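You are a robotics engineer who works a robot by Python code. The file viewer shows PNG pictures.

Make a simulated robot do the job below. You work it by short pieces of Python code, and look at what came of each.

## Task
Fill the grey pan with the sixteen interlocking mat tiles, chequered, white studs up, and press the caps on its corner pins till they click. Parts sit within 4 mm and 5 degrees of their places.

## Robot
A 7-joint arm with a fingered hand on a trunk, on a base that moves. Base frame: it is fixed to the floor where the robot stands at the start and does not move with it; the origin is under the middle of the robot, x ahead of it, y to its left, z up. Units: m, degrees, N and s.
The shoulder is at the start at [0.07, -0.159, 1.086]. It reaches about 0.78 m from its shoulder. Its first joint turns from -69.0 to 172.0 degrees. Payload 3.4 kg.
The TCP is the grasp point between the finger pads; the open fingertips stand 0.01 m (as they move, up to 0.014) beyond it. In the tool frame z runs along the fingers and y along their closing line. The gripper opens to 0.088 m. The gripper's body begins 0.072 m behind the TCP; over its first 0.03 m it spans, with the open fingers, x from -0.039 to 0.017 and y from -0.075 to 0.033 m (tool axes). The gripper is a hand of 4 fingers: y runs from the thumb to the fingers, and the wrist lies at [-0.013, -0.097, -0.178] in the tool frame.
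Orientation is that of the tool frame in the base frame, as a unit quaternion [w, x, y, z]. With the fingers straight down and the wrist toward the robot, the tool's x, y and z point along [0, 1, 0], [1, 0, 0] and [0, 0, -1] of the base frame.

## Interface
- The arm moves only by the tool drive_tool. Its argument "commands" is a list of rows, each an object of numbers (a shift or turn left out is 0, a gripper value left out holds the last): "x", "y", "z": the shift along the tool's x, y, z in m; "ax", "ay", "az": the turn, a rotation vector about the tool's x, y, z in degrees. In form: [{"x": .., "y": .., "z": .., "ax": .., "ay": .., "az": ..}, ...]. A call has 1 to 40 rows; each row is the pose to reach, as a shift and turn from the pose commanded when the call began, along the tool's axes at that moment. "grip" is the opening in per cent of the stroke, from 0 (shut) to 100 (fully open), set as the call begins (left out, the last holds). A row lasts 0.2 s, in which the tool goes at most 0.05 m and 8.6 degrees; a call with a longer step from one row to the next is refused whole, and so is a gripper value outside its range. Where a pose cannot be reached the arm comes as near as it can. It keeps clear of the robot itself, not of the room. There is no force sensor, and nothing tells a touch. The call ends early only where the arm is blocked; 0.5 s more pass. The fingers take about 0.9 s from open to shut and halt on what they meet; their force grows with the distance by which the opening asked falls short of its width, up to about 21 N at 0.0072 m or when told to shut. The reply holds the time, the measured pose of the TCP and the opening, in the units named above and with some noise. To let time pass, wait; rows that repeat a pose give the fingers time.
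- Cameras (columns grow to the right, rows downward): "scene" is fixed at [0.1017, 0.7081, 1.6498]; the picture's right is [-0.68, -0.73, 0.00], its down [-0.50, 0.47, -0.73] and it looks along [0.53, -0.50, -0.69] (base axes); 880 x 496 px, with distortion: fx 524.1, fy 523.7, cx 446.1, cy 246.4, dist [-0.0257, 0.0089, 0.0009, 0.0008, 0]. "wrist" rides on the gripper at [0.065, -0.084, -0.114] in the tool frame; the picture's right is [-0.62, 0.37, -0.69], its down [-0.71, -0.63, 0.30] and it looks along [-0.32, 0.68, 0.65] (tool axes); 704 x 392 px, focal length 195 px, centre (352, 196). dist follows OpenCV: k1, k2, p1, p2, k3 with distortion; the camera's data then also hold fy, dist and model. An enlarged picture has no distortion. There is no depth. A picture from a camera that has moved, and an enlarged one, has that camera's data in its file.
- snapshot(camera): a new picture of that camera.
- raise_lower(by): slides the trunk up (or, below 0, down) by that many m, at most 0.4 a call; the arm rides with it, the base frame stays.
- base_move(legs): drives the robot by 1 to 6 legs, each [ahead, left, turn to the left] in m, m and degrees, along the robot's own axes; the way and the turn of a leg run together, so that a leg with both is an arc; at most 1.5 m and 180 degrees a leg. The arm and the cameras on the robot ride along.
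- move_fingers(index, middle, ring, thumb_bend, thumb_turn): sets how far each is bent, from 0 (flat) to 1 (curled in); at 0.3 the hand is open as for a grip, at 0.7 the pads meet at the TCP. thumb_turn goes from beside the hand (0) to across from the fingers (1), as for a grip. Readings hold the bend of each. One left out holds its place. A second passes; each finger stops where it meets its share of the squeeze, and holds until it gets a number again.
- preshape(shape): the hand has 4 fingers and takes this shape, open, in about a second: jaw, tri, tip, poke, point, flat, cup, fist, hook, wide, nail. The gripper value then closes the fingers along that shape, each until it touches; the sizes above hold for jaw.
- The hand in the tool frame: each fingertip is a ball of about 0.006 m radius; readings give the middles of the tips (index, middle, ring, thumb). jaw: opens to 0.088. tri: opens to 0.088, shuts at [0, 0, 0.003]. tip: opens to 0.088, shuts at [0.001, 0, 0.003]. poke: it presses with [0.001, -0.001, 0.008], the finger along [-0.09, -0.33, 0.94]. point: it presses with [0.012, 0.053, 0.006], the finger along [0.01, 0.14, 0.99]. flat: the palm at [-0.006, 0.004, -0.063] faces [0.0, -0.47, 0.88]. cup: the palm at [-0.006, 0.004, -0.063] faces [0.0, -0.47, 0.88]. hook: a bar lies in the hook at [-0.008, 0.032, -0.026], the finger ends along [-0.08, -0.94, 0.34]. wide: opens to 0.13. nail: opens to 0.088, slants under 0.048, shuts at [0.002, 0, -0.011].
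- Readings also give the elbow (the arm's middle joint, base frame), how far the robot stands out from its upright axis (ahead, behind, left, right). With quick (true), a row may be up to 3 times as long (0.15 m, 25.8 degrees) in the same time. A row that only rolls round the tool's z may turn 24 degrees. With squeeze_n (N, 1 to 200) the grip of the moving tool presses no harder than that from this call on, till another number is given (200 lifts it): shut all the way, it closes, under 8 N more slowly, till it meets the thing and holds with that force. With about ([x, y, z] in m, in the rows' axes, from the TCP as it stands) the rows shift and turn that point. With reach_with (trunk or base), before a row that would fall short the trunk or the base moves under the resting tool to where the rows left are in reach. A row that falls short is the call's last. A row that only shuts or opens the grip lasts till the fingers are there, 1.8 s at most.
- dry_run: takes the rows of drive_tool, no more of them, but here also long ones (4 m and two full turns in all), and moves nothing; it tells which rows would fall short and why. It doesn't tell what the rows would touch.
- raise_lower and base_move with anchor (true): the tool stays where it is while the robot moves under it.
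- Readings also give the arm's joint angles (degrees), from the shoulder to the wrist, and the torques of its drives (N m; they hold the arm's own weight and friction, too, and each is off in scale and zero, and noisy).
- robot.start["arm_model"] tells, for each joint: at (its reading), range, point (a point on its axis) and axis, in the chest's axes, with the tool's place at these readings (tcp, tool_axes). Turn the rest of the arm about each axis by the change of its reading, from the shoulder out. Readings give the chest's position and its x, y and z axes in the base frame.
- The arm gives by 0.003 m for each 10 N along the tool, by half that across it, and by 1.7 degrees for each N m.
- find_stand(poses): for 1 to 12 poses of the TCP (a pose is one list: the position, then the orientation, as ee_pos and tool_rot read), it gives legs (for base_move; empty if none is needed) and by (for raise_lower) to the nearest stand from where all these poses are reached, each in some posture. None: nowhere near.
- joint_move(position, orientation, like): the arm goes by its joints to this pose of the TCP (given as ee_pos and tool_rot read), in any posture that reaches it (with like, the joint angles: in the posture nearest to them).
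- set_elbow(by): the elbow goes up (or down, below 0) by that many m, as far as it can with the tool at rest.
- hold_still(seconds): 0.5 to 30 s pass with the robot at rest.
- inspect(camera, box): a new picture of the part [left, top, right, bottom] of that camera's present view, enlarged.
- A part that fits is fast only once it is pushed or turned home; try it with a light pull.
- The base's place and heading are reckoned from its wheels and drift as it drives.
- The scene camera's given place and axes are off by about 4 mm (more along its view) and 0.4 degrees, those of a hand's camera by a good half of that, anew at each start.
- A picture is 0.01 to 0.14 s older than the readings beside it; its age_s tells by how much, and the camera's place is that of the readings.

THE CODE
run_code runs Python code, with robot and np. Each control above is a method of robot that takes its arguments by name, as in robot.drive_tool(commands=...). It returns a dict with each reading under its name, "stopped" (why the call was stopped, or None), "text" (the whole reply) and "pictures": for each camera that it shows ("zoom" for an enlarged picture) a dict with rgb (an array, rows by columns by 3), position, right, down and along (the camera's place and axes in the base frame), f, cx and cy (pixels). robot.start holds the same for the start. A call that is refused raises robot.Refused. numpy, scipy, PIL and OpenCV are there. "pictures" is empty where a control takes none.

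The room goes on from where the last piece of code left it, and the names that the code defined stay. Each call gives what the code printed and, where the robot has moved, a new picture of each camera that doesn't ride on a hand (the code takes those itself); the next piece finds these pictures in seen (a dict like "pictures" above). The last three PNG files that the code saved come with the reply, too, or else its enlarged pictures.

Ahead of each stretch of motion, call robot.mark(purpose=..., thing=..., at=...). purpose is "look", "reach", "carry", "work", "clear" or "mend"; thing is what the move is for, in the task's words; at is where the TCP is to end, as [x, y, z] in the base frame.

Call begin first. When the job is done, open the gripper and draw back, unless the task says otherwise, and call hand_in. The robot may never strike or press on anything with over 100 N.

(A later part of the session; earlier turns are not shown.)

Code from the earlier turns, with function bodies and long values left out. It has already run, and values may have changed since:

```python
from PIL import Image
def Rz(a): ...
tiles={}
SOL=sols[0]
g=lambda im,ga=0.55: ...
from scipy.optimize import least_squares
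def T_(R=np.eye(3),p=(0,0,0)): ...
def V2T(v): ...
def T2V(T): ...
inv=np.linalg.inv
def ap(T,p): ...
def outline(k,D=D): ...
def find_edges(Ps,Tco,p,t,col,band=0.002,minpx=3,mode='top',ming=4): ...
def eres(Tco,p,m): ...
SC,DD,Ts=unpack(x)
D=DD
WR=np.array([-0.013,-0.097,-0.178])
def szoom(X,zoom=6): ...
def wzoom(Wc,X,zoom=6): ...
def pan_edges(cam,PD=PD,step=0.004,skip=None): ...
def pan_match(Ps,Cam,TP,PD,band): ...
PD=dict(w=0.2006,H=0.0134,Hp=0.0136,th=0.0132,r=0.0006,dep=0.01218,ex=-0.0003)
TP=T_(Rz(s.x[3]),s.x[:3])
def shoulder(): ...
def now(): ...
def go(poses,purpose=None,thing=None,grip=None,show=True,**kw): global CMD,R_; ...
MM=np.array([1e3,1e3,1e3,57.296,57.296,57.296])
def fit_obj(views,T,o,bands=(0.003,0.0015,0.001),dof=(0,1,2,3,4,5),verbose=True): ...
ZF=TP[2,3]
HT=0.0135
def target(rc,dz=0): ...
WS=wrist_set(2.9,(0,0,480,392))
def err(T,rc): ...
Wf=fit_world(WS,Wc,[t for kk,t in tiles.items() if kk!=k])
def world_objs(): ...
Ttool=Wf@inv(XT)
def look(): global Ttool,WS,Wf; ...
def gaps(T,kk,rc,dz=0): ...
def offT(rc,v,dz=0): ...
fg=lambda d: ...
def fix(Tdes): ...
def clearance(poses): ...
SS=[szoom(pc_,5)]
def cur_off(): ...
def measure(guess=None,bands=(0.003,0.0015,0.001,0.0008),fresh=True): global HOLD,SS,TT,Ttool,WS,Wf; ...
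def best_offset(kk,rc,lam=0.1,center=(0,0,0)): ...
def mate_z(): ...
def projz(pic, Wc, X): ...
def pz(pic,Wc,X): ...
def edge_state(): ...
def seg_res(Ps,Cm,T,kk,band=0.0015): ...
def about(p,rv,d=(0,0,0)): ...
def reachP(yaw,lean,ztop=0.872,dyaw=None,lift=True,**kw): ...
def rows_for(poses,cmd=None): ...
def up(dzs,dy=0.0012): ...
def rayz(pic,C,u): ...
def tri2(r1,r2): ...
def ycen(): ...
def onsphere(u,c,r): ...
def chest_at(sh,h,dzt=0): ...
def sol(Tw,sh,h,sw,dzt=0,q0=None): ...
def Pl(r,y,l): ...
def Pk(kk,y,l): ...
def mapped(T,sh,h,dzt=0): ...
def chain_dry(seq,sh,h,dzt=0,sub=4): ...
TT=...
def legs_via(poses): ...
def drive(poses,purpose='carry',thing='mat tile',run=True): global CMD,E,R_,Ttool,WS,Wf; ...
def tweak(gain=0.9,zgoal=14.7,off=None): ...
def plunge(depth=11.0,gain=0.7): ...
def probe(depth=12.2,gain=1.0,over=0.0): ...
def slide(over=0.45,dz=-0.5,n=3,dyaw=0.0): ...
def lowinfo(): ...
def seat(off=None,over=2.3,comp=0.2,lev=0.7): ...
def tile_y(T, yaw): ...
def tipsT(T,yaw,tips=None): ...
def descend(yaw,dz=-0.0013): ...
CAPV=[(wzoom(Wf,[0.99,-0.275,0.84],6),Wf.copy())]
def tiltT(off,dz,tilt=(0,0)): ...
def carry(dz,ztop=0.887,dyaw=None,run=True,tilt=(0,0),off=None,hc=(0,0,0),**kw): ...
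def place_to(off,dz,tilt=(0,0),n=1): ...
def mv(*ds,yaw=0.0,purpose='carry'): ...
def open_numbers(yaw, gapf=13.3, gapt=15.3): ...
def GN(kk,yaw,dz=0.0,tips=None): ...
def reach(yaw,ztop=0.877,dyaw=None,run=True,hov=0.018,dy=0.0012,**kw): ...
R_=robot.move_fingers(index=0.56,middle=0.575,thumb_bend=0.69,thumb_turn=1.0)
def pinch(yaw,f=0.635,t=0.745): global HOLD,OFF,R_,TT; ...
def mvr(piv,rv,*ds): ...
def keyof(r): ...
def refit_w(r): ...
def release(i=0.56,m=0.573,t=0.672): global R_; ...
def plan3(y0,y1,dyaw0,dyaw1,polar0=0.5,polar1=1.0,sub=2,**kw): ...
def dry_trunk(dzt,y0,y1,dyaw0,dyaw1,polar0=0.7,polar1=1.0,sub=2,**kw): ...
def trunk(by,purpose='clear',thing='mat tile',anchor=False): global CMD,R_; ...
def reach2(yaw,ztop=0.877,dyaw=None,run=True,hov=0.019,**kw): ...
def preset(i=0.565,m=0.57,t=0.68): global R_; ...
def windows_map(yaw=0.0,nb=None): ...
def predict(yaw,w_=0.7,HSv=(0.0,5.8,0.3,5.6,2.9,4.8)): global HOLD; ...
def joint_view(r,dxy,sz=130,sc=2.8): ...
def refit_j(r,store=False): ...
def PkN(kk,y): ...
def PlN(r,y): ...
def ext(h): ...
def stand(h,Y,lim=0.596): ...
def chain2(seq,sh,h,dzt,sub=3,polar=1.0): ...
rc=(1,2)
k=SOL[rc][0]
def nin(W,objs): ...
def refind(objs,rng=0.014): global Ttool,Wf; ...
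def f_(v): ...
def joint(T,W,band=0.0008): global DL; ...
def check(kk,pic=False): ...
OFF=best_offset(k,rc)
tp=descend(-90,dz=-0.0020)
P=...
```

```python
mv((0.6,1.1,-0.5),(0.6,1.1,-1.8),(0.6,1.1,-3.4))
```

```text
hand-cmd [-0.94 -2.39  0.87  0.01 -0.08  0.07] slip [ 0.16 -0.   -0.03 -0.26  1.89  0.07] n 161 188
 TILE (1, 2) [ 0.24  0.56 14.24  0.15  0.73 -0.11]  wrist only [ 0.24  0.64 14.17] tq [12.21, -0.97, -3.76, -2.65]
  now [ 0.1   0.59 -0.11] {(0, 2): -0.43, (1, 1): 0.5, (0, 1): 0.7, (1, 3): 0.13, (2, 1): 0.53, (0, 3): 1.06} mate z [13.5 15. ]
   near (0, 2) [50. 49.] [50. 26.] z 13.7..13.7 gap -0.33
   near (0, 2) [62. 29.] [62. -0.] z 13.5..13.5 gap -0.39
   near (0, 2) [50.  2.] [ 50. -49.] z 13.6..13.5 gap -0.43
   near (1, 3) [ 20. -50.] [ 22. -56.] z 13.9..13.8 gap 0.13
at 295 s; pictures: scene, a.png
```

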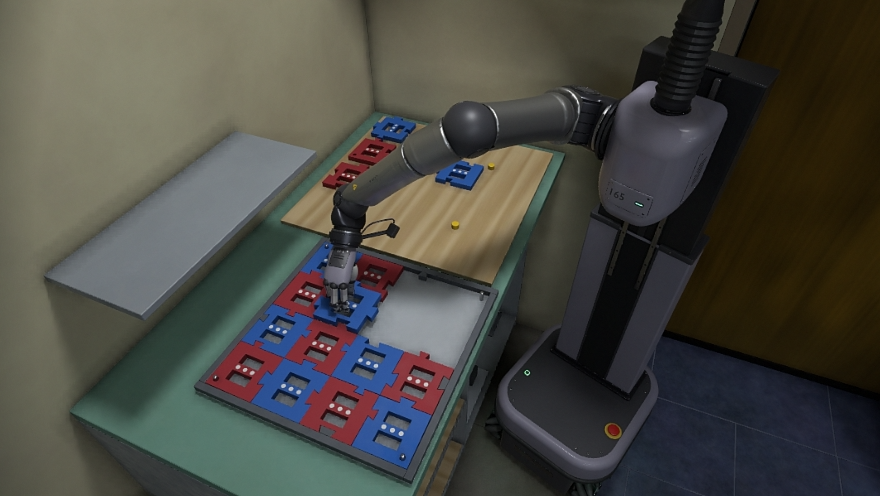

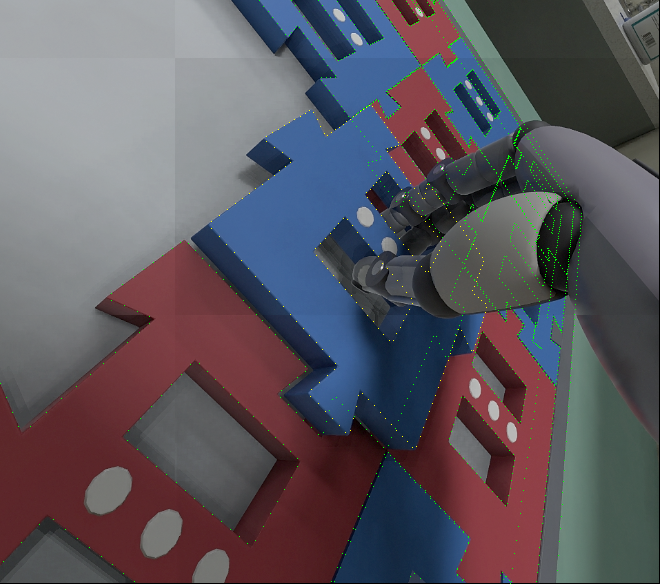

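```python
mv((-0.45,-0.05,0.1),(-0.8,-0.1,0.1),(-1.15,-0.15,0.0))
```

```text
hand-cmd [-0.94 -2.51  0.37  0.02 -0.08  0.09] slip [-0.13  0.01 -0.    0.08 -1.49 -0.14] n 157 187
 TILE (1, 2) [-0.74  0.25 14.73  0.06  2.23 -0.27]  wrist only [-0.77  0.26 14.72] tq [12.94, -1.48, -3.76, -2.92]
  now [-1.16  0.27 -0.27] {(0, 2): 0.47, (1, 1): -0.46, (0, 1): 1.6, (1, 3): -0.06, (2, 1): 0.56, (0, 3): 2.14} mate z [12.3 16.7]
   near (1, 1) [ 0. 39.] [-4. 50.] z 14.7..14.9 gap -0.45
   near (1, 3) [ 48. -50.] [ 36. -50.] z 12.8..13.2 gap 0.11
   near (1, 3) [  3. -61.] [  7. -50.] z 14.5..14.4 gap -0.06
at 296 s; pictures: scene, a.png
```

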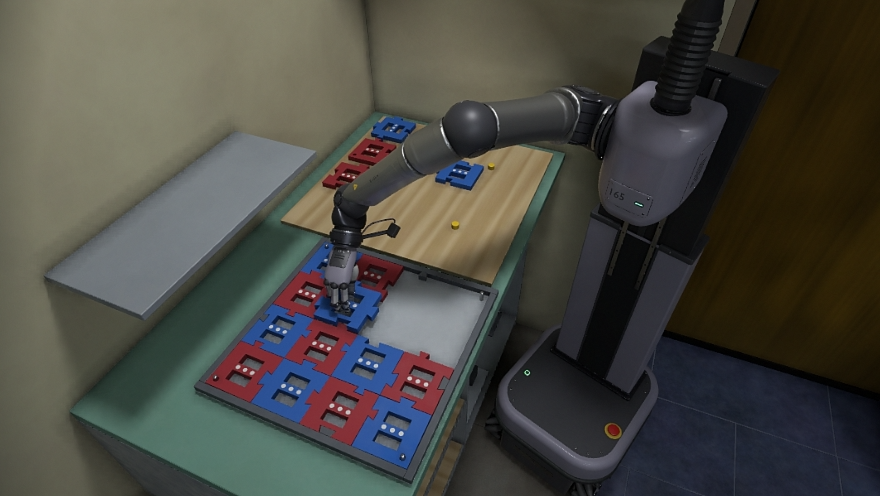

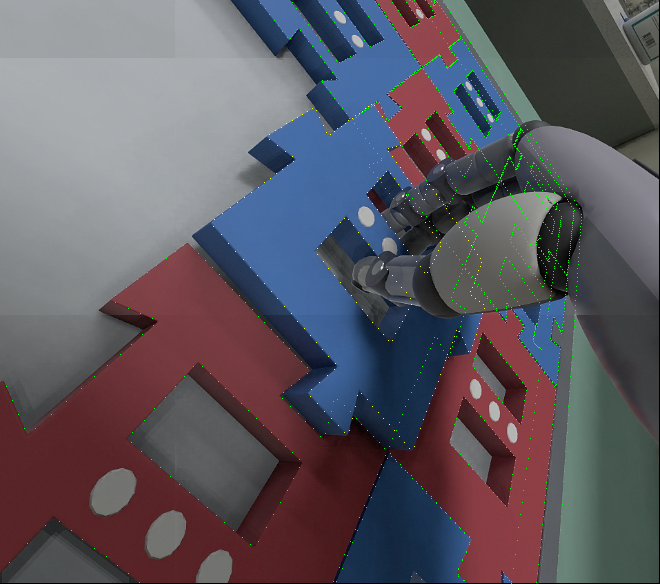

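```python
mv((0.3,0.15,-0.7),(0.95,0.3,-0.9),(1.0,0.3,-2.3),(1.0,0.3,-4.5),yaw=0.2)
```

```text
hand-cmd [-0.45 -2.46  0.88  0.05 -0.06  0.3 ] slip [ 0.1   0.11 -0.02 -0.27  0.61 -0.13] n 163 188
 TILE (1, 2) [-0.33  0.48  9.71  0.28  1.64 -0.41]  wrist only [-0.35  0.55  9.64] tq [12.65, -1.49, -3.47, -3.37]
  now [-0.64  0.53 -0.41] {(0, 2): 0.25, (1, 1): 0.24, (0, 1): 1.09, (1, 3): 0.23, (2, 1): 0.17, (0, 3): 1.76} mate z [ 8.  11.4]
at 297 s; pictures: scene, a.png
```

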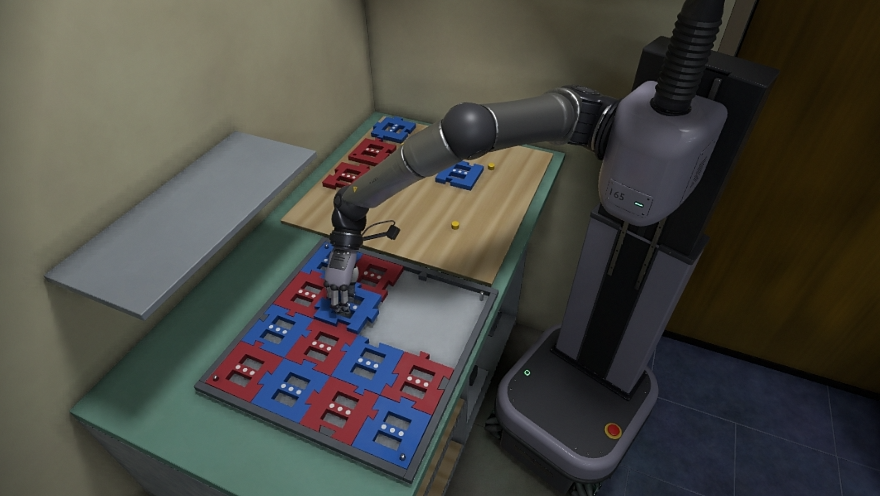

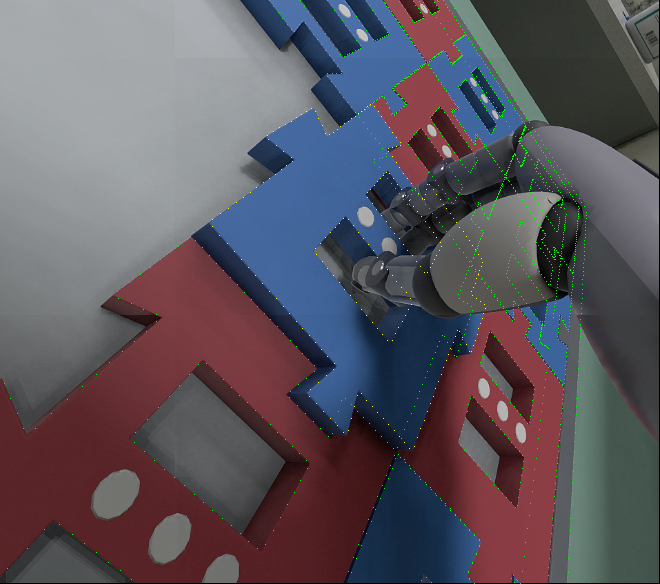

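```python
seat(off=(0.25,0.1,0.1),lev=0.9)
```

```text
hand-cmd [-0.82 -1.25 -1.1  -0.01 -0.19  0.05] slip [ 0.76  0.67  0.74 -0.11  0.57 -0.67] n 174 190
 TILE (1, 2) [ 0.01  0.87  0.52  0.23 -0.54 -0.33]  wrist only [0.01 1.02 0.41] tq [11.9, -0.75, -3.58, -3.41]
 seated [ 0.11  0.91 -0.33] {(0, 2): -0.55, (1, 1): 0.01, (0, 1): 0.57, (1, 3): 0.16, (2, 1): 0.63, (0, 3): 1.24} z [-0.1  1.2] tips [[3.8, 11.2, 5.2], [-10.6, 10.0, 3.9], [0.2, -12.4, 5.5]] [0.59, 0.62, 0.96, 0.7, 1.0]
at 298 s; pictures: scene, a.png
```

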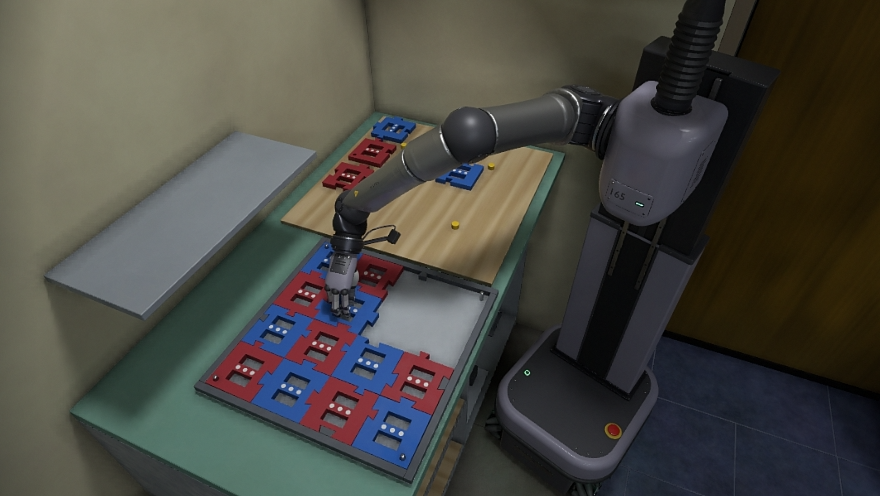

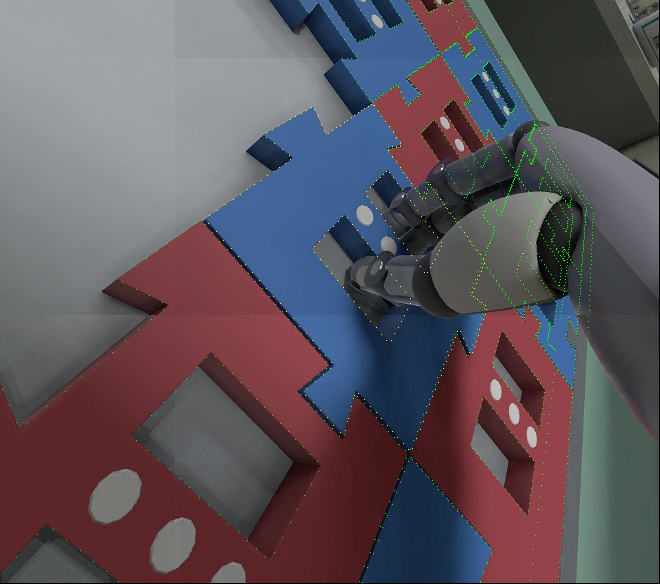

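```python
mv((-0.4,-0.4,-2.0),purpose='work'); print(R_['joint torques'])
```

```text
hand-cmd [-1.02 -0.88 -2.14 -0.16 -0.3   0.08] slip [-0.34 -0.09  0.28  0.34 -0.67  0.01] n 175 189
 TILE (1, 2) [ 0.11  0.87 -0.12  0.05  0.04 -0.36]  wrist only [ 0.13  1.13 -0.35] tq [10.09, -1.69, -2.74, -2.23]
  now [ 0.1   0.88 -0.36] {(0, 2): -0.54, (1, 1): 0.03, (0, 1): 0.64, (1, 3): 0.24, (2, 1): 0.62, (0, 3): 1.22} mate z [-0.2 -0. ]
   near (0, 2) [50. 49.] [50. 26.] z -0.1..-0.1 gap -0.54
   near (0, 2) [62. 29.] [62. -0.] z -0.1..-0.2 gap -0.50
   near (0, 2) [50.  2.] [ 49. -49.] z -0.2..-0.2 gap -0.40
   near (1, 1) [-49.  51.] [-34.  51.] z -0.0..-0.1 gap 0.03
[10.09, -1.69, -2.74, -2.23, 0.57, -0.07, -0.11]
at 299 s; pictures: scene, a.png
```

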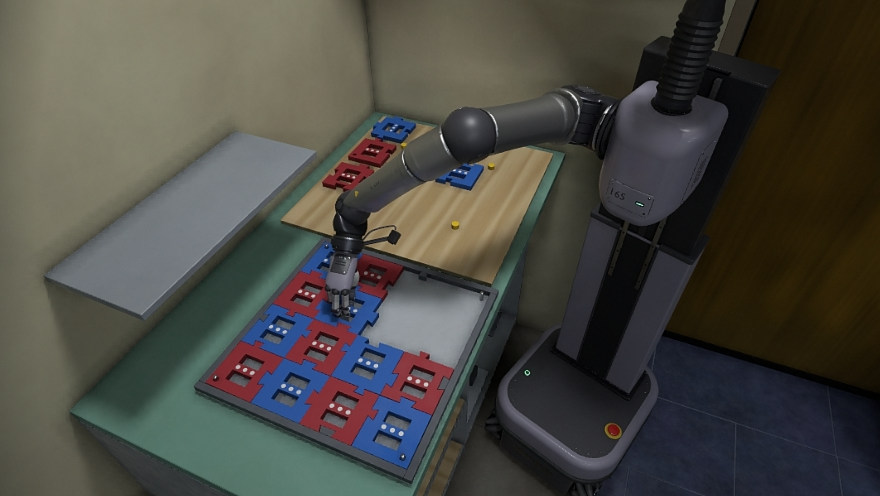

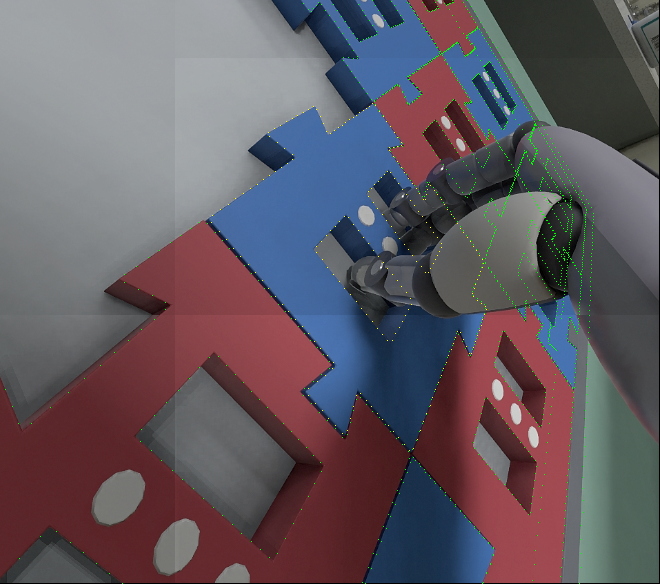

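```python
release(0.57,0.585,0.67); prc=rc; rc=(2,2); k=SOL[rc][0]; print(k,SOL[rc])
for polar in (0,0.5):
    P=reach(-90,dyaw=-180,polar=polar,dy=0.0,hov=0.024,run=False)
p1,p2=plan3(-90,90,-180,180,polar0=0.0,polar1=0.3); print(np.array([ap(T,WR) for T in P[::3]]).round(3).tolist(), ap(P[-1],[0.072,-0.09,-0.122]))
```

```text
released [0.56, 0.57, 0.96, 0.69, 1.0] [[5.3, 18.9, 5.1], [-8.5, 18.0, 4.5], [-0.1, -12.6, 3.6]]
(0, 1) ((0, 1), 2)
30 every row is in reach -0.009
30 every row is in reach -0.016
(-90, 90) 29 28 30 clear -0.009 0.007 every row is in reach
[[0.863, -0.065, 1.009], [0.867, -0.067, 1.029], [0.89, -0.082, 1.044], [0.914, -0.099, 1.046], [0.939, -0.117, 1.046], [0.963, -0.136, 1.045], [0.986, -0.156, 1.044], [1.009, -0.177, 1.044], [1.032, -0.199, 1.042], [1.048, -0.216, 1.039]] [ 1.13   -0.2242  0.9738]
at 300 s; pictures: scene
```

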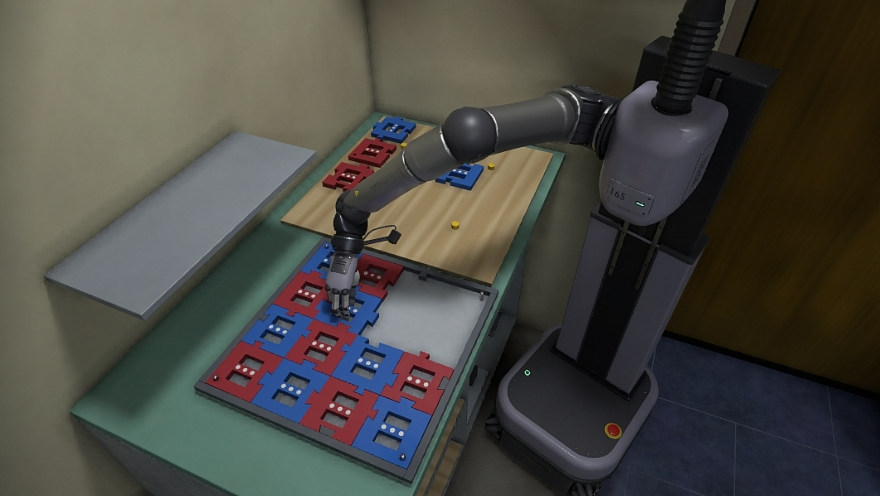

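```python
for dip in (0.04,0.06,0.08):
    P=reach(-90,dyaw=-180,polar=0,dip=dip,dy=0.0,hov=0.024,run=False); print([round(clearance([T]),3) for T in P[8::2]])
print(np.array([T[:3,3] for T in P[::3]]).round(3).tolist())
```

```text
30 every row is in reach 0.021
[np.float64(0.051), np.float64(0.037), np.float64(0.026), np.float64(0.022), np.float64(0.025), np.float64(0.021), np.float64(0.024), np.float64(0.033), np.float64(0.043), np.float64(0.029), np.float64(0.024)]
30 every row is in reach 0.024
[np.float64(0.06), np.float64(0.048), np.float64(0.038), np.float64(0.033), np.float64(0.038), np.float64(0.036), np.float64(0.031), np.float64(0.036), np.float64(0.044), np.float64(0.031), np.float64(0.024)]
30 every row is in reach 0.024
[np.float64(0.069), np.float64(0.06), np.float64(0.051), np.float64(0.048), np.float64(0.05), np.float64(0.046), np.float64(0.041), np.float64(0.039), np.float64(0.046), np.float64(0.032), np.float64(0.024)]
[[0.834, 0.042, 0.838], [0.841, 0.038, 0.859], [0.883, 0.004, 0.874], [0.927, -0.045, 0.877], [0.967, -0.103, 0.877], [1.001, -0.166, 0.877], [1.026, -0.226, 0.877], [1.042, -0.278, 0.877], [1.053, -0.316, 0.876], [1.057, -0.333, 0.874]]
at 300 s; pictures: scene
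```

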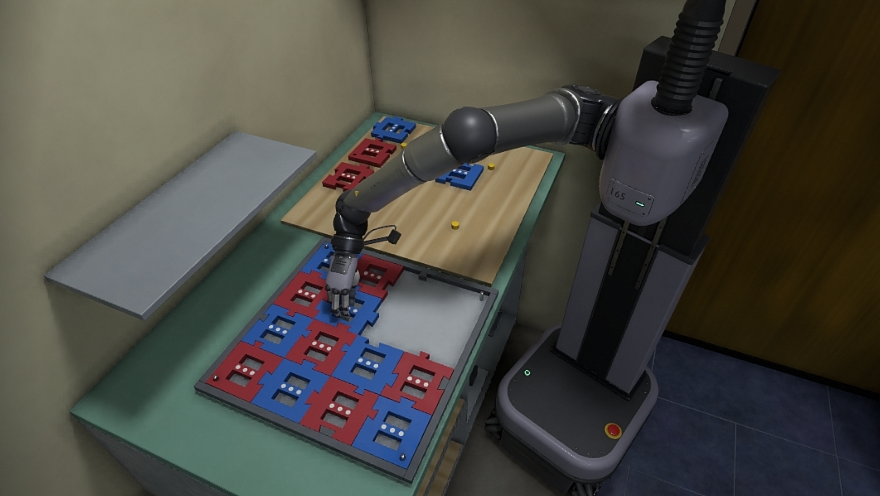

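```python
P=reach(-90,dyaw=-180,polar=0,dip=0.075,dy=0.0,hov=0.024); print((np.array(R_['fingertips'])[[0,1,3]]*1e3).round(1).tolist())
for r in ((2,1),(3,1)): check(keyof(r))
OFF=best_offset(k,rc); print(OFF.round(2),fg(gaps(offT(rc,OFF),k,rc))); print(((ap(offT(rc,(0,0,0)),outline(k,D))-target(rc)[:3,3])[:,:2]*1e3).round(0).tolist()); windows_map(OFF[2])
```

```text
30 every row is in reach 0.024
t 306.8 ee-cmd [-2.   0.6  1.8] [ 0.16  0.47 -0.41] w 0.0204 q [94.5, 50.5, -33.0, 33.4, -12.5, -74.5, 105.3]
placed (0, 2) R [-0.48  0.11 -0.36] n 243 med 0.1 dl 0.02
placed (1, 1) R [0.05 0.61 0.09] n 252 med 0.08 dl 0.01
placed (1, 2) B [ 0.04  0.89 -0.34] n 255 med 0.11 dl 0.27
placed (1, 3) R [-0.66  0.67 -0.08] n 244 med 0.06 dl 0.05
 cam n 741 inl 713 med 0.19
 hand-cmd [ 0.49  0.06  2.44  0.18  0.42 -0.27] table [ 0.34 -0.33 -2.44] read-cmd [-2.57  1.28  3.15  0.17  0.54 -0.48]
tips [[6.9, 14.2, -19.6], [-7.9, 13.6, -19.7], [2.3, -20.1, -14.3]] [0.56, 0.58, 0.96, 0.67, 0.99] elbow [0.8112, 0.0838, 1.1271]
[[5.3, 20.4, 2.8], [-9.5, 18.8, 3.4], [3.3, -14.5, 4.2]]
placed (2, 1) B [0.3  0.22 0.22] n 255 med 0.1 dl 0.34
placed (3, 1) R [ 0.21  0.07 -0.06] n 255 med 0.07 dl 0.13
[0.09 0.66 0.19] {(1, 1): 1.0, (1, 2): 0.2, (1, 3): 0.79, (3, 1): 0.53, (2, 1): 0.23}
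[[-50.0, -50.0], [-50.0, -11.0], [-38.0, -15.0], [-38.0, 15.0], [-50.0, 11.0], [-50.0, 50.0], [4.0, 50.0], [-1.0, 62.0], [29.0, 62.0], [25.0, 50.0], [50.0, 50.0], [50.0, 11.0], [38.0, 15.0], [38.0, -15.0], [50.0, -11.0], [50.0, -50.0], [11.0, -50.0], [15.0, -38.0], [-15.0, -38.0], [-11.0, -50.0]]
cols Y 1.75 .. -1.25 [(1, 2), (2, 1)]
 1.50 ............. | ....+........
 1.25 ............. | ....++++.....
 1.00 ............. | ....+##++++..
 0.75 ............. | ....+#####+++
 0.50 ............. | ....+####++++
 0.25 ++++++....... | ....+#++++...
 0.00 .+++++....... | ....+++......
-0.25 .+##+........ | .............
-0.50 .++#+........ | .............
-0.75 ..+++........ | .............
-1.00 ..++......... | .............
-1.25 ..++......... | .............
-1.50 ...+......... | .............
at 307 s; pictures: scene, a.png
```

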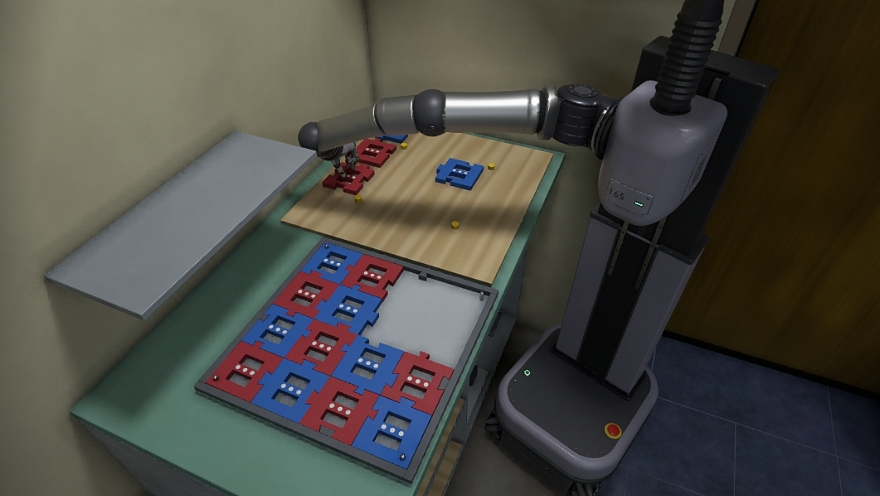

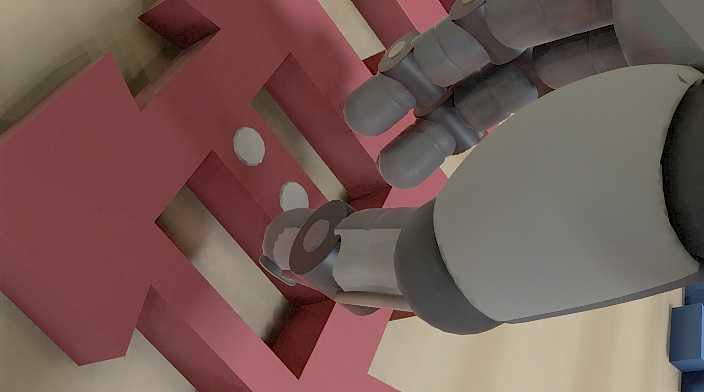

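```python
preset(); look()
tp=descend(-90,dz=-0.0018)
if min(t_[2] for t_ in tp)>0.5:
    pinch(-90)
    if R_['grip_width']<0.014:
        predict(-90,w_=0.8,HSv=(0.0,5.6,0.1,5.4,2.8,5.5))
        P=carry(0.0215,dyaw=180,polar=0.0,dip=0.03,tilt=(0,2.3),off=(-0.25,0.9,0.1),hc=(0,0,-1),run=False)
        if clearance(P)>0.02:
            P=carry(0.0215,dyaw=180,polar=0.0,dip=0.03,tilt=(0,2.3),off=(-0.25,0.9,0.1),hc=(0,0,-1)); print((T2V(inv(Ttool)@tile_y(TT,90))*MM).round(2),DL); lowinfo()
```

```text
preset [0.56, 0.56, 0.96, 0.69, 1.0] [[5.3, 20.4, 2.8], [-9.2, 22.1, 4.7], [0.4, -8.6, 2.4]]
 cam n 743 inl 711 med 0.2
 hand-cmd [ 0.66 -0.17  2.31  0.21  0.52 -0.3 ] table [ 0.51 -0.08 -2.36] read-cmd [-2.37  1.09  2.95  0.19  0.62 -0.52]
 cam n 618 inl 607 med 0.19
 hand-cmd [ 2.64 -0.13  1.3   0.36  0.8  -0.49] table [ 2.53  0.11 -1.51] read-cmd [-0.82  1.53  1.45  0.33  0.9  -0.79]
tile moved [-0.  -0.   0.   0.   0.  -0.1]
touch [-0.5 -1.3 -1.7] tips [[8.5, 13.8, 2.9], [-6.0, 16.7, 3.7], [1.4, -14.7, 5.6]] [0.56, 0.56, 0.96, 0.68, 1.0]
 cam n 472 inl 465 med 0.18
 hand-cmd [ 2.63  0.95  0.81  0.3   0.93 -0.64] table [ 2.62 -0.89 -0.89] read-cmd [ 0.69  2.35  1.25  0.23  0.99 -0.89]
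held [-1.8  6.2 -0.9  7.   3.4  4.9] tips [[9.0, 11.5, 4.3], [-8.0, 11.1, 5.0], [1.3, -12.7, 5.7]] moved [ 0.7 -0.7  0.1  0.1 -0.1 -0.7] [0.58, 0.6, 0.96, 0.7, 1.0] 0.0101
aim [0.09 0.66 0.19] {(1, 1): 1.0, (1, 2): 0.2, (1, 3): 0.79, (3, 1): 0.53, (2, 1): 0.23}
29 every row is in reach 0.023
29 every row is in reach 0.023
t 317.6 ee-cmd [ 0.9 -1.4  1.3] [ 0.23 -0.02 -0.05] w 0.0101 q [116.5, -7.8, -36.1, 107.4, -59.3, 59.0, 44.7]
 hand-cmd [-2.23 -2.54  1.73  0.19 -0.13  0.09] slip [-1.31 -0.29  0.1   1.8   0.82  1.18] n 131 173
 TILE (2, 2) [ 4.09 -0.94 20.57 -1.95  1.34  1.2 ]  wrist only [ 4.02 -1.09 20.73] tq [12.58, -1.3, -3.56, -1.89]
hold [-1.7  5.9 -0.1] now [ 3.84 -1.31  1.2 ] {(1, 1): 1.67, (1, 2): -3.39, (1, 3): -0.47, (3, 1): 4.58, (2, 1): -1.82} [17.7 21.2] elbow [0.5549, 0.1592, 1.242]
[-1.69  5.89 -0.1   7.52  2.25  4.13] [-0.0292  0.0895 -0.191  -0.1155]
   near (1, 2) [51. 49.] [51. 12.] z 17.8..19.0 gap -2.78
   near (1, 2) [49. 12.] [ 42. -12.] z 19.1..20.1 gap -3.24
   near (1, 2) [ 51. -13.] [ 54. -48.] z 19.9..21.0 gap -4.20
   near (1, 3) [ 54. -50.] [ 50. -50.] z 21.1..21.2 gap -0.46
   near (2, 1) [30. 61.] [28. 51.] z 17.8..18.2 gap -1.76
at 318 s; pictures: scene, a.png
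```

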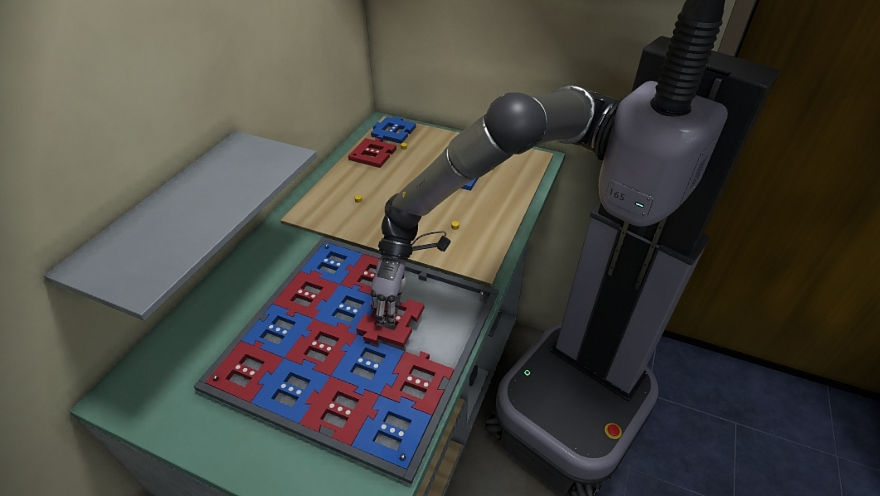

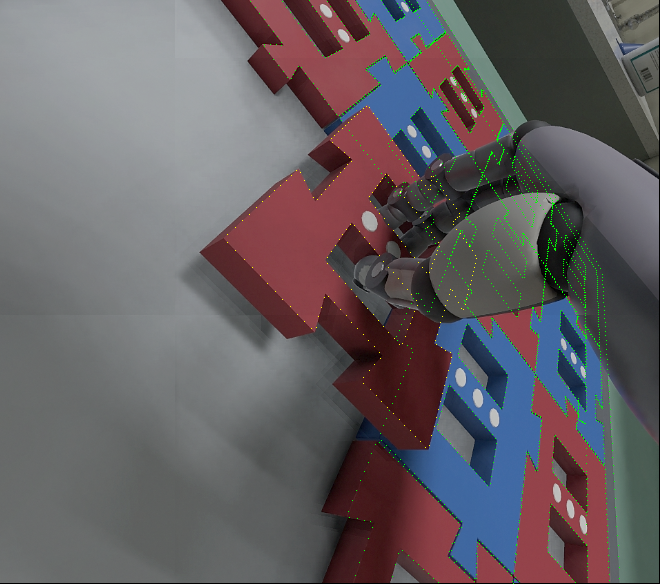

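```python
place_to((-0.25,0.9,0.1),0.0172,(-0.3,2.5)); lowinfo()
```

```text
hand-cmd [-1.72 -2.1   0.45  0.16 -0.13 -0.  ] slip [ 0.    0.01 -0.01 -0.    0.01 -0.02] n 131 172
 TILE (2, 2) [-0.2   1.2  18.52 -0.27  2.48  0.17]  wrist only [-0.24  1.05 18.67] tq [11.67, -0.51, -3.45, -2.42]
  now [-0.67  1.15  0.17] {(1, 1): 1.82, (1, 2): 0.31, (1, 3): 1.48, (3, 1): -0.27, (2, 1): -0.57} mate z [16.2 20.4]
   near (3, 1) [-51.  51.] [-51.  51.] z 20.4..20.4 gap -0.27
   near (2, 1) [-49.  51.] [28. 63.] z 20.4..17.0 gap -0.54
   near (2, 1) [27. 51.] [49. 51.] z 17.1..16.2 gap -0.19
at 318 s; pictures: scene, a.png
```

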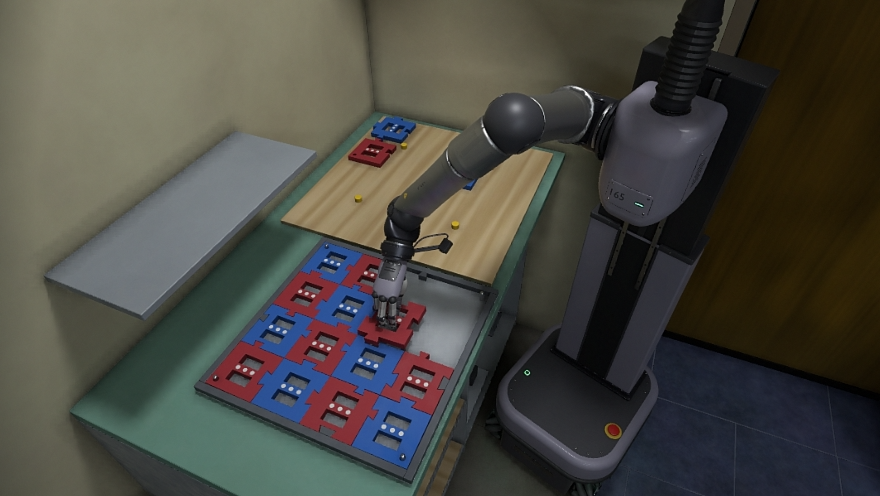

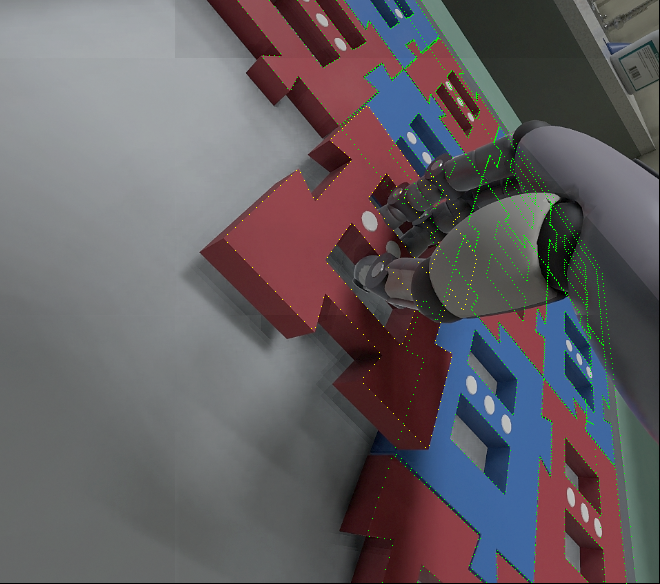

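```python
mv((0.2,-0.5,-1.5),(0.2,-0.5,-3.0),(0.2,-0.5,-4.5))
```

```text
hand-cmd [-1.49 -2.31  0.4   0.15 -0.15 -0.06] slip [ 0.19 -0.01  0.06 -0.33  2.09  0.12] n 135 172
 TILE (2, 2) [-0.41  0.48 14.1   0.08  0.36  0.35]  wrist only [-0.4   0.32 14.25] tq [11.46, -0.41, -3.66, -2.47]
  now [-0.48  0.49  0.35] {(1, 1): 1.69, (1, 2): -0.05, (1, 3): 0.83, (3, 1): 0.53, (2, 1): -0.5} mate z [13.7 14.5]
   near (1, 2) [49. 12.] [39. 16.] z 13.8..13.9 gap -0.05
   near (2, 1) [ 2. 51.] [-1. 62.] z 14.2..14.2 gap -0.50
at 319 s; pictures: scene, a.png
```

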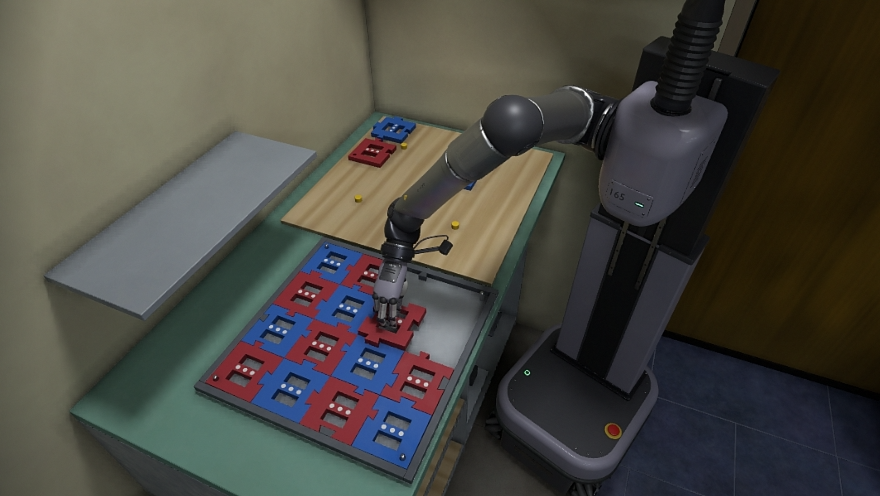

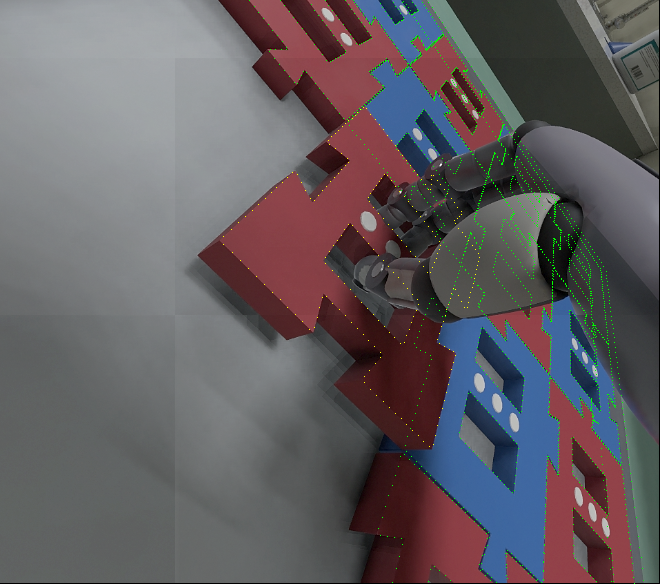

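```python
mv((0.3,0.25,0.1),(0.55,0.45,0.1),(0.75,0.6,-0.1))
```

```text
hand-cmd [-1.43 -1.86  0.44  0.2  -0.14 -0.04] slip [-0.03  0.11 -0.11 -0.4  -0.75 -0.61] n 133 173
 TILE (2, 2) [ 0.28  1.42 13.91  0.43  1.13 -0.28]  wrist only [ 0.19  1.22 14.11] tq [12.38, -0.51, -3.97, -2.66]
  now [ 0.07  1.5  -0.28] {(1, 1): 0.58, (1, 2): 0.55, (1, 3): 1.3, (3, 1): 0.82, (2, 1): -0.62} mate z [12.6 15.3]
   near (2, 1) [-48.  51.] [ 3. 51.] z 15.2..14.2 gap -1.01
   near (2, 1) [-0. 63.] [29. 63.] z 14.4..13.8 gap -0.62
   near (2, 1) [27. 51.] [50. 51.] z 13.8..13.3 gap -0.36
at 320 s; pictures: scene, a.png
```

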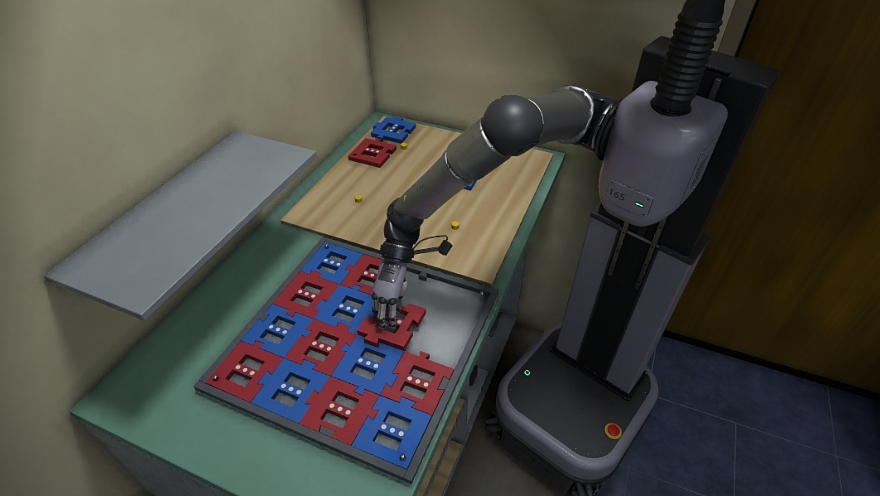

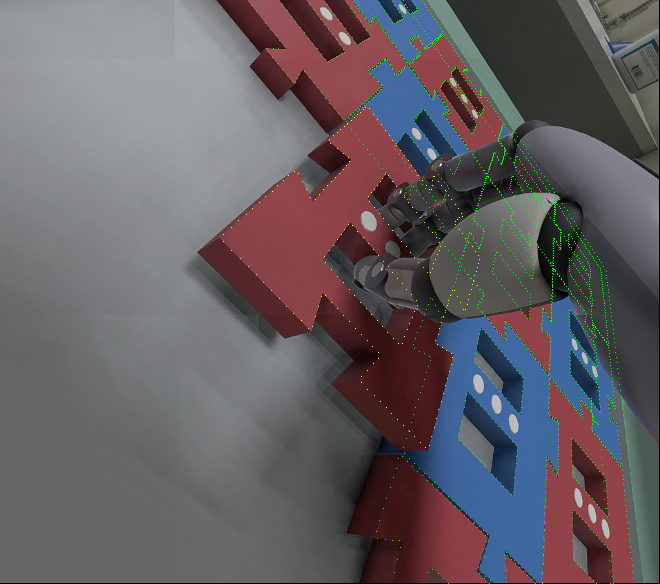

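```python
mv((0.1,-0.6,-0.3),(0.25,-1.1,-0.7),(0.35,-1.45,-1.3),(0.35,-1.45,-3.0),yaw=0.1)
```

```text
hand-cmd [-1.43 -1.44  0.97  0.15 -0.17 -0.01] slip [ 0.3  -0.02  0.29  0.03  2.78  0.19] n 134 172
 TILE (2, 2) [ 0.3   0.47 10.74  0.45 -1.68 -0.03]  wrist only [ 0.25  0.38 10.83] tq [11.13, -0.18, -3.81, -1.63]
  now [ 0.62  0.55 -0.03] {(1, 1): 0.72, (1, 2): -0.2, (1, 3): 0.51, (3, 1): 1.29, (2, 1): 0.13} mate z [ 9.7 12.6]
   near (1, 2) [50. 14.] [50. 12.] z 12.3..12.3 gap 0.14
   near (1, 2) [38. 15.] [ 38. -13.] z 12.0..11.7 gap -0.03
   near (1, 2) [ 50. -11.] [ 50. -48.] z 12.1..11.8 gap -0.19
   near (2, 1) [-49.  50.] [-44.  50.] z 9.7..9.8 gap 0.13
at 321 s; pictures: scene, a.png
```

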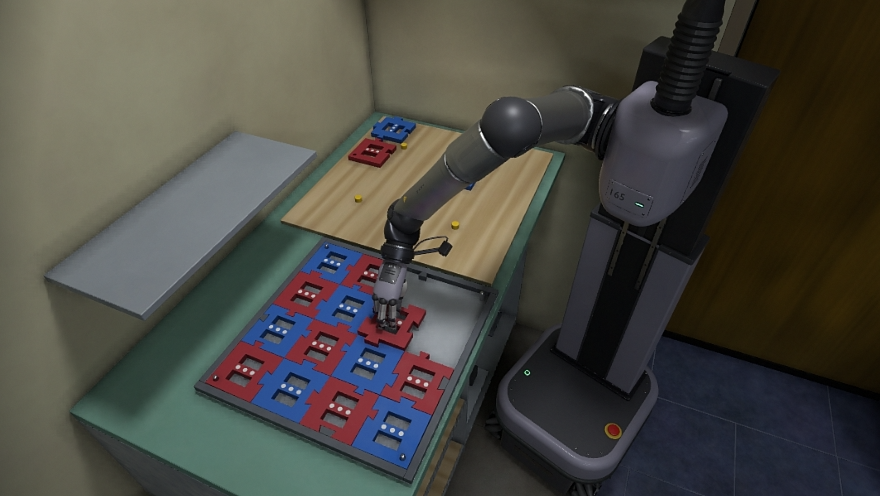

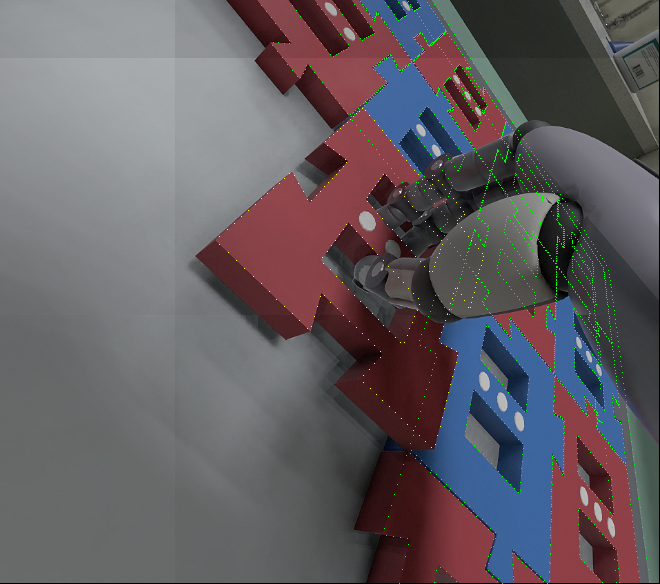

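```python
def seat2(d,rv=(0,0,0),over=2.8,comp=0.15):
    z=err(TT,rc)[2]; pb=ap(TT,[0,0,-HT*0.8]); u=TT[:2,3]-shoulder(); u/=np.linalg.norm(u); rv=np.array(rv,float); d=np.array(d,float)
    P=[about(pb,rv*a,[d[0]*c,d[1]*c,-z*b])@now() for a,b,c in ((0.2,0.25,0.7),(0.6,0.6,1),(1,0.9,1))]+[about(pb,rv,np.r_[d[:2]+u*over*comp,-z-over])@now()]
    go(P,'carry','mat tile',show=False); measure(); print(' seated',cur_off().round(2),fg(gaps(TT,k,rc,-HT)),'z',np.round(mate_z(),1),R_['bend'])
seat2((-0.5,-0.5),(0.1,-1.5,0))
```

```text
hand-cmd [-1.72 -1.27 -1.5  -0.31  0.01  0.08] slip [-0.26 -0.2   0.48  0.93 -2.93  0.4 ] n 139 174
 TILE (2, 2) [ 0.21  0.36  0.2   0.06 -0.02  0.29]  wrist only [0.13 0.22 0.39] tq [9.67, -0.14, -2.82, -1.33]
 seated [0.22 0.37 0.29] {(1, 1): 1.07, (1, 2): -0.01, (1, 3): 0.59, (3, 1): 0.79, (2, 1): 0.18} z [0.2 0.3] [0.58, 0.6, 0.96, 0.7, 1.0]
at 322 s; pictures: scene, a.png
```

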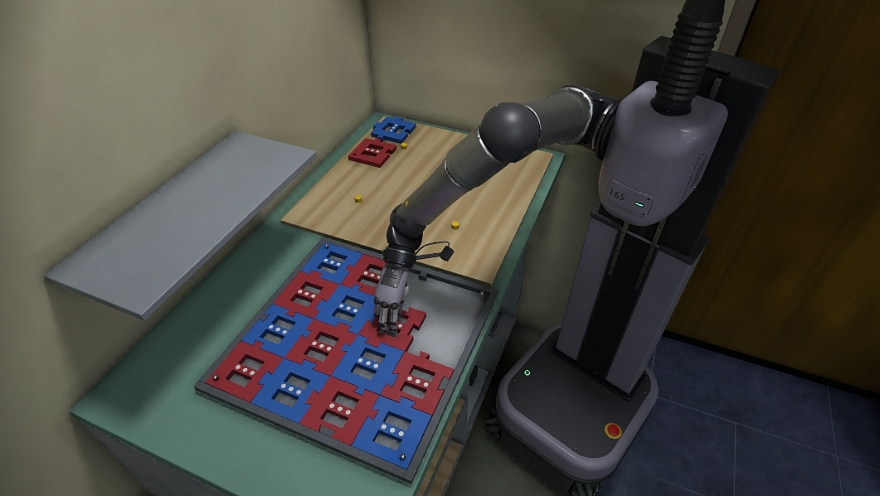

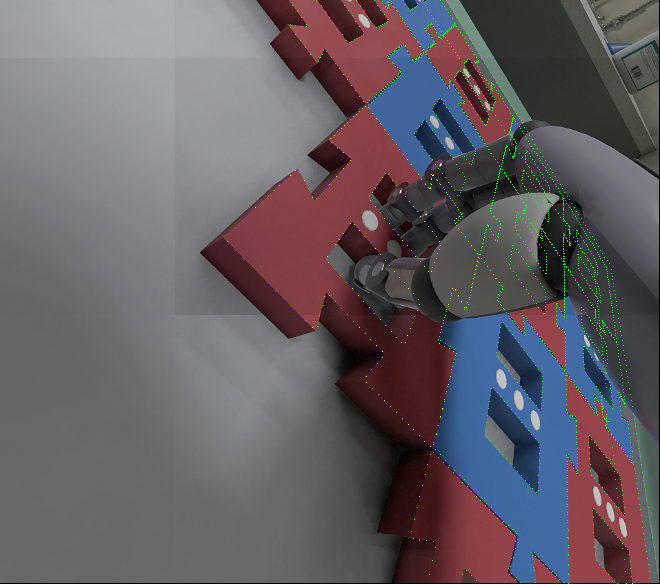

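```python
release(0.57,0.585,0.675); prc=rc; rc=(3,2); k=SOL[rc][0]; print(k,SOL[rc])
p1,p2=plan3(90,90,0,0,polar0=0.5,polar1=0.7)
P=reach(90,dyaw=0,polar=0.5,dy=0.0,hov=0.024,run=False); print(np.array([T[:3,3] for T in P[::2]]).round(3).tolist())
```

```text
released [0.56, 0.59, 0.96, 0.61, 1.0] [[6.5, 19.4, 5.3], [-10.1, 17.9, 5.7], [0.4, -13.3, 1.6]]
(2, 2) ((2, 2), 0)
(90, 90) 19 20 21 clear 0.08 0.08 every row is in reach
20 every row is in reach 0.08
[[0.731, 0.041, 0.839], [0.731, 0.041, 0.855], [0.754, -0.001, 0.871], [0.785, -0.074, 0.877], [0.806, -0.151, 0.877], [0.819, -0.23, 0.877], [0.822, -0.31, 0.877], [0.815, -0.389, 0.876], [0.8, -0.459, 0.874], [0.795, -0.477, 0.87]]
at 324 s; pictures: scene
```

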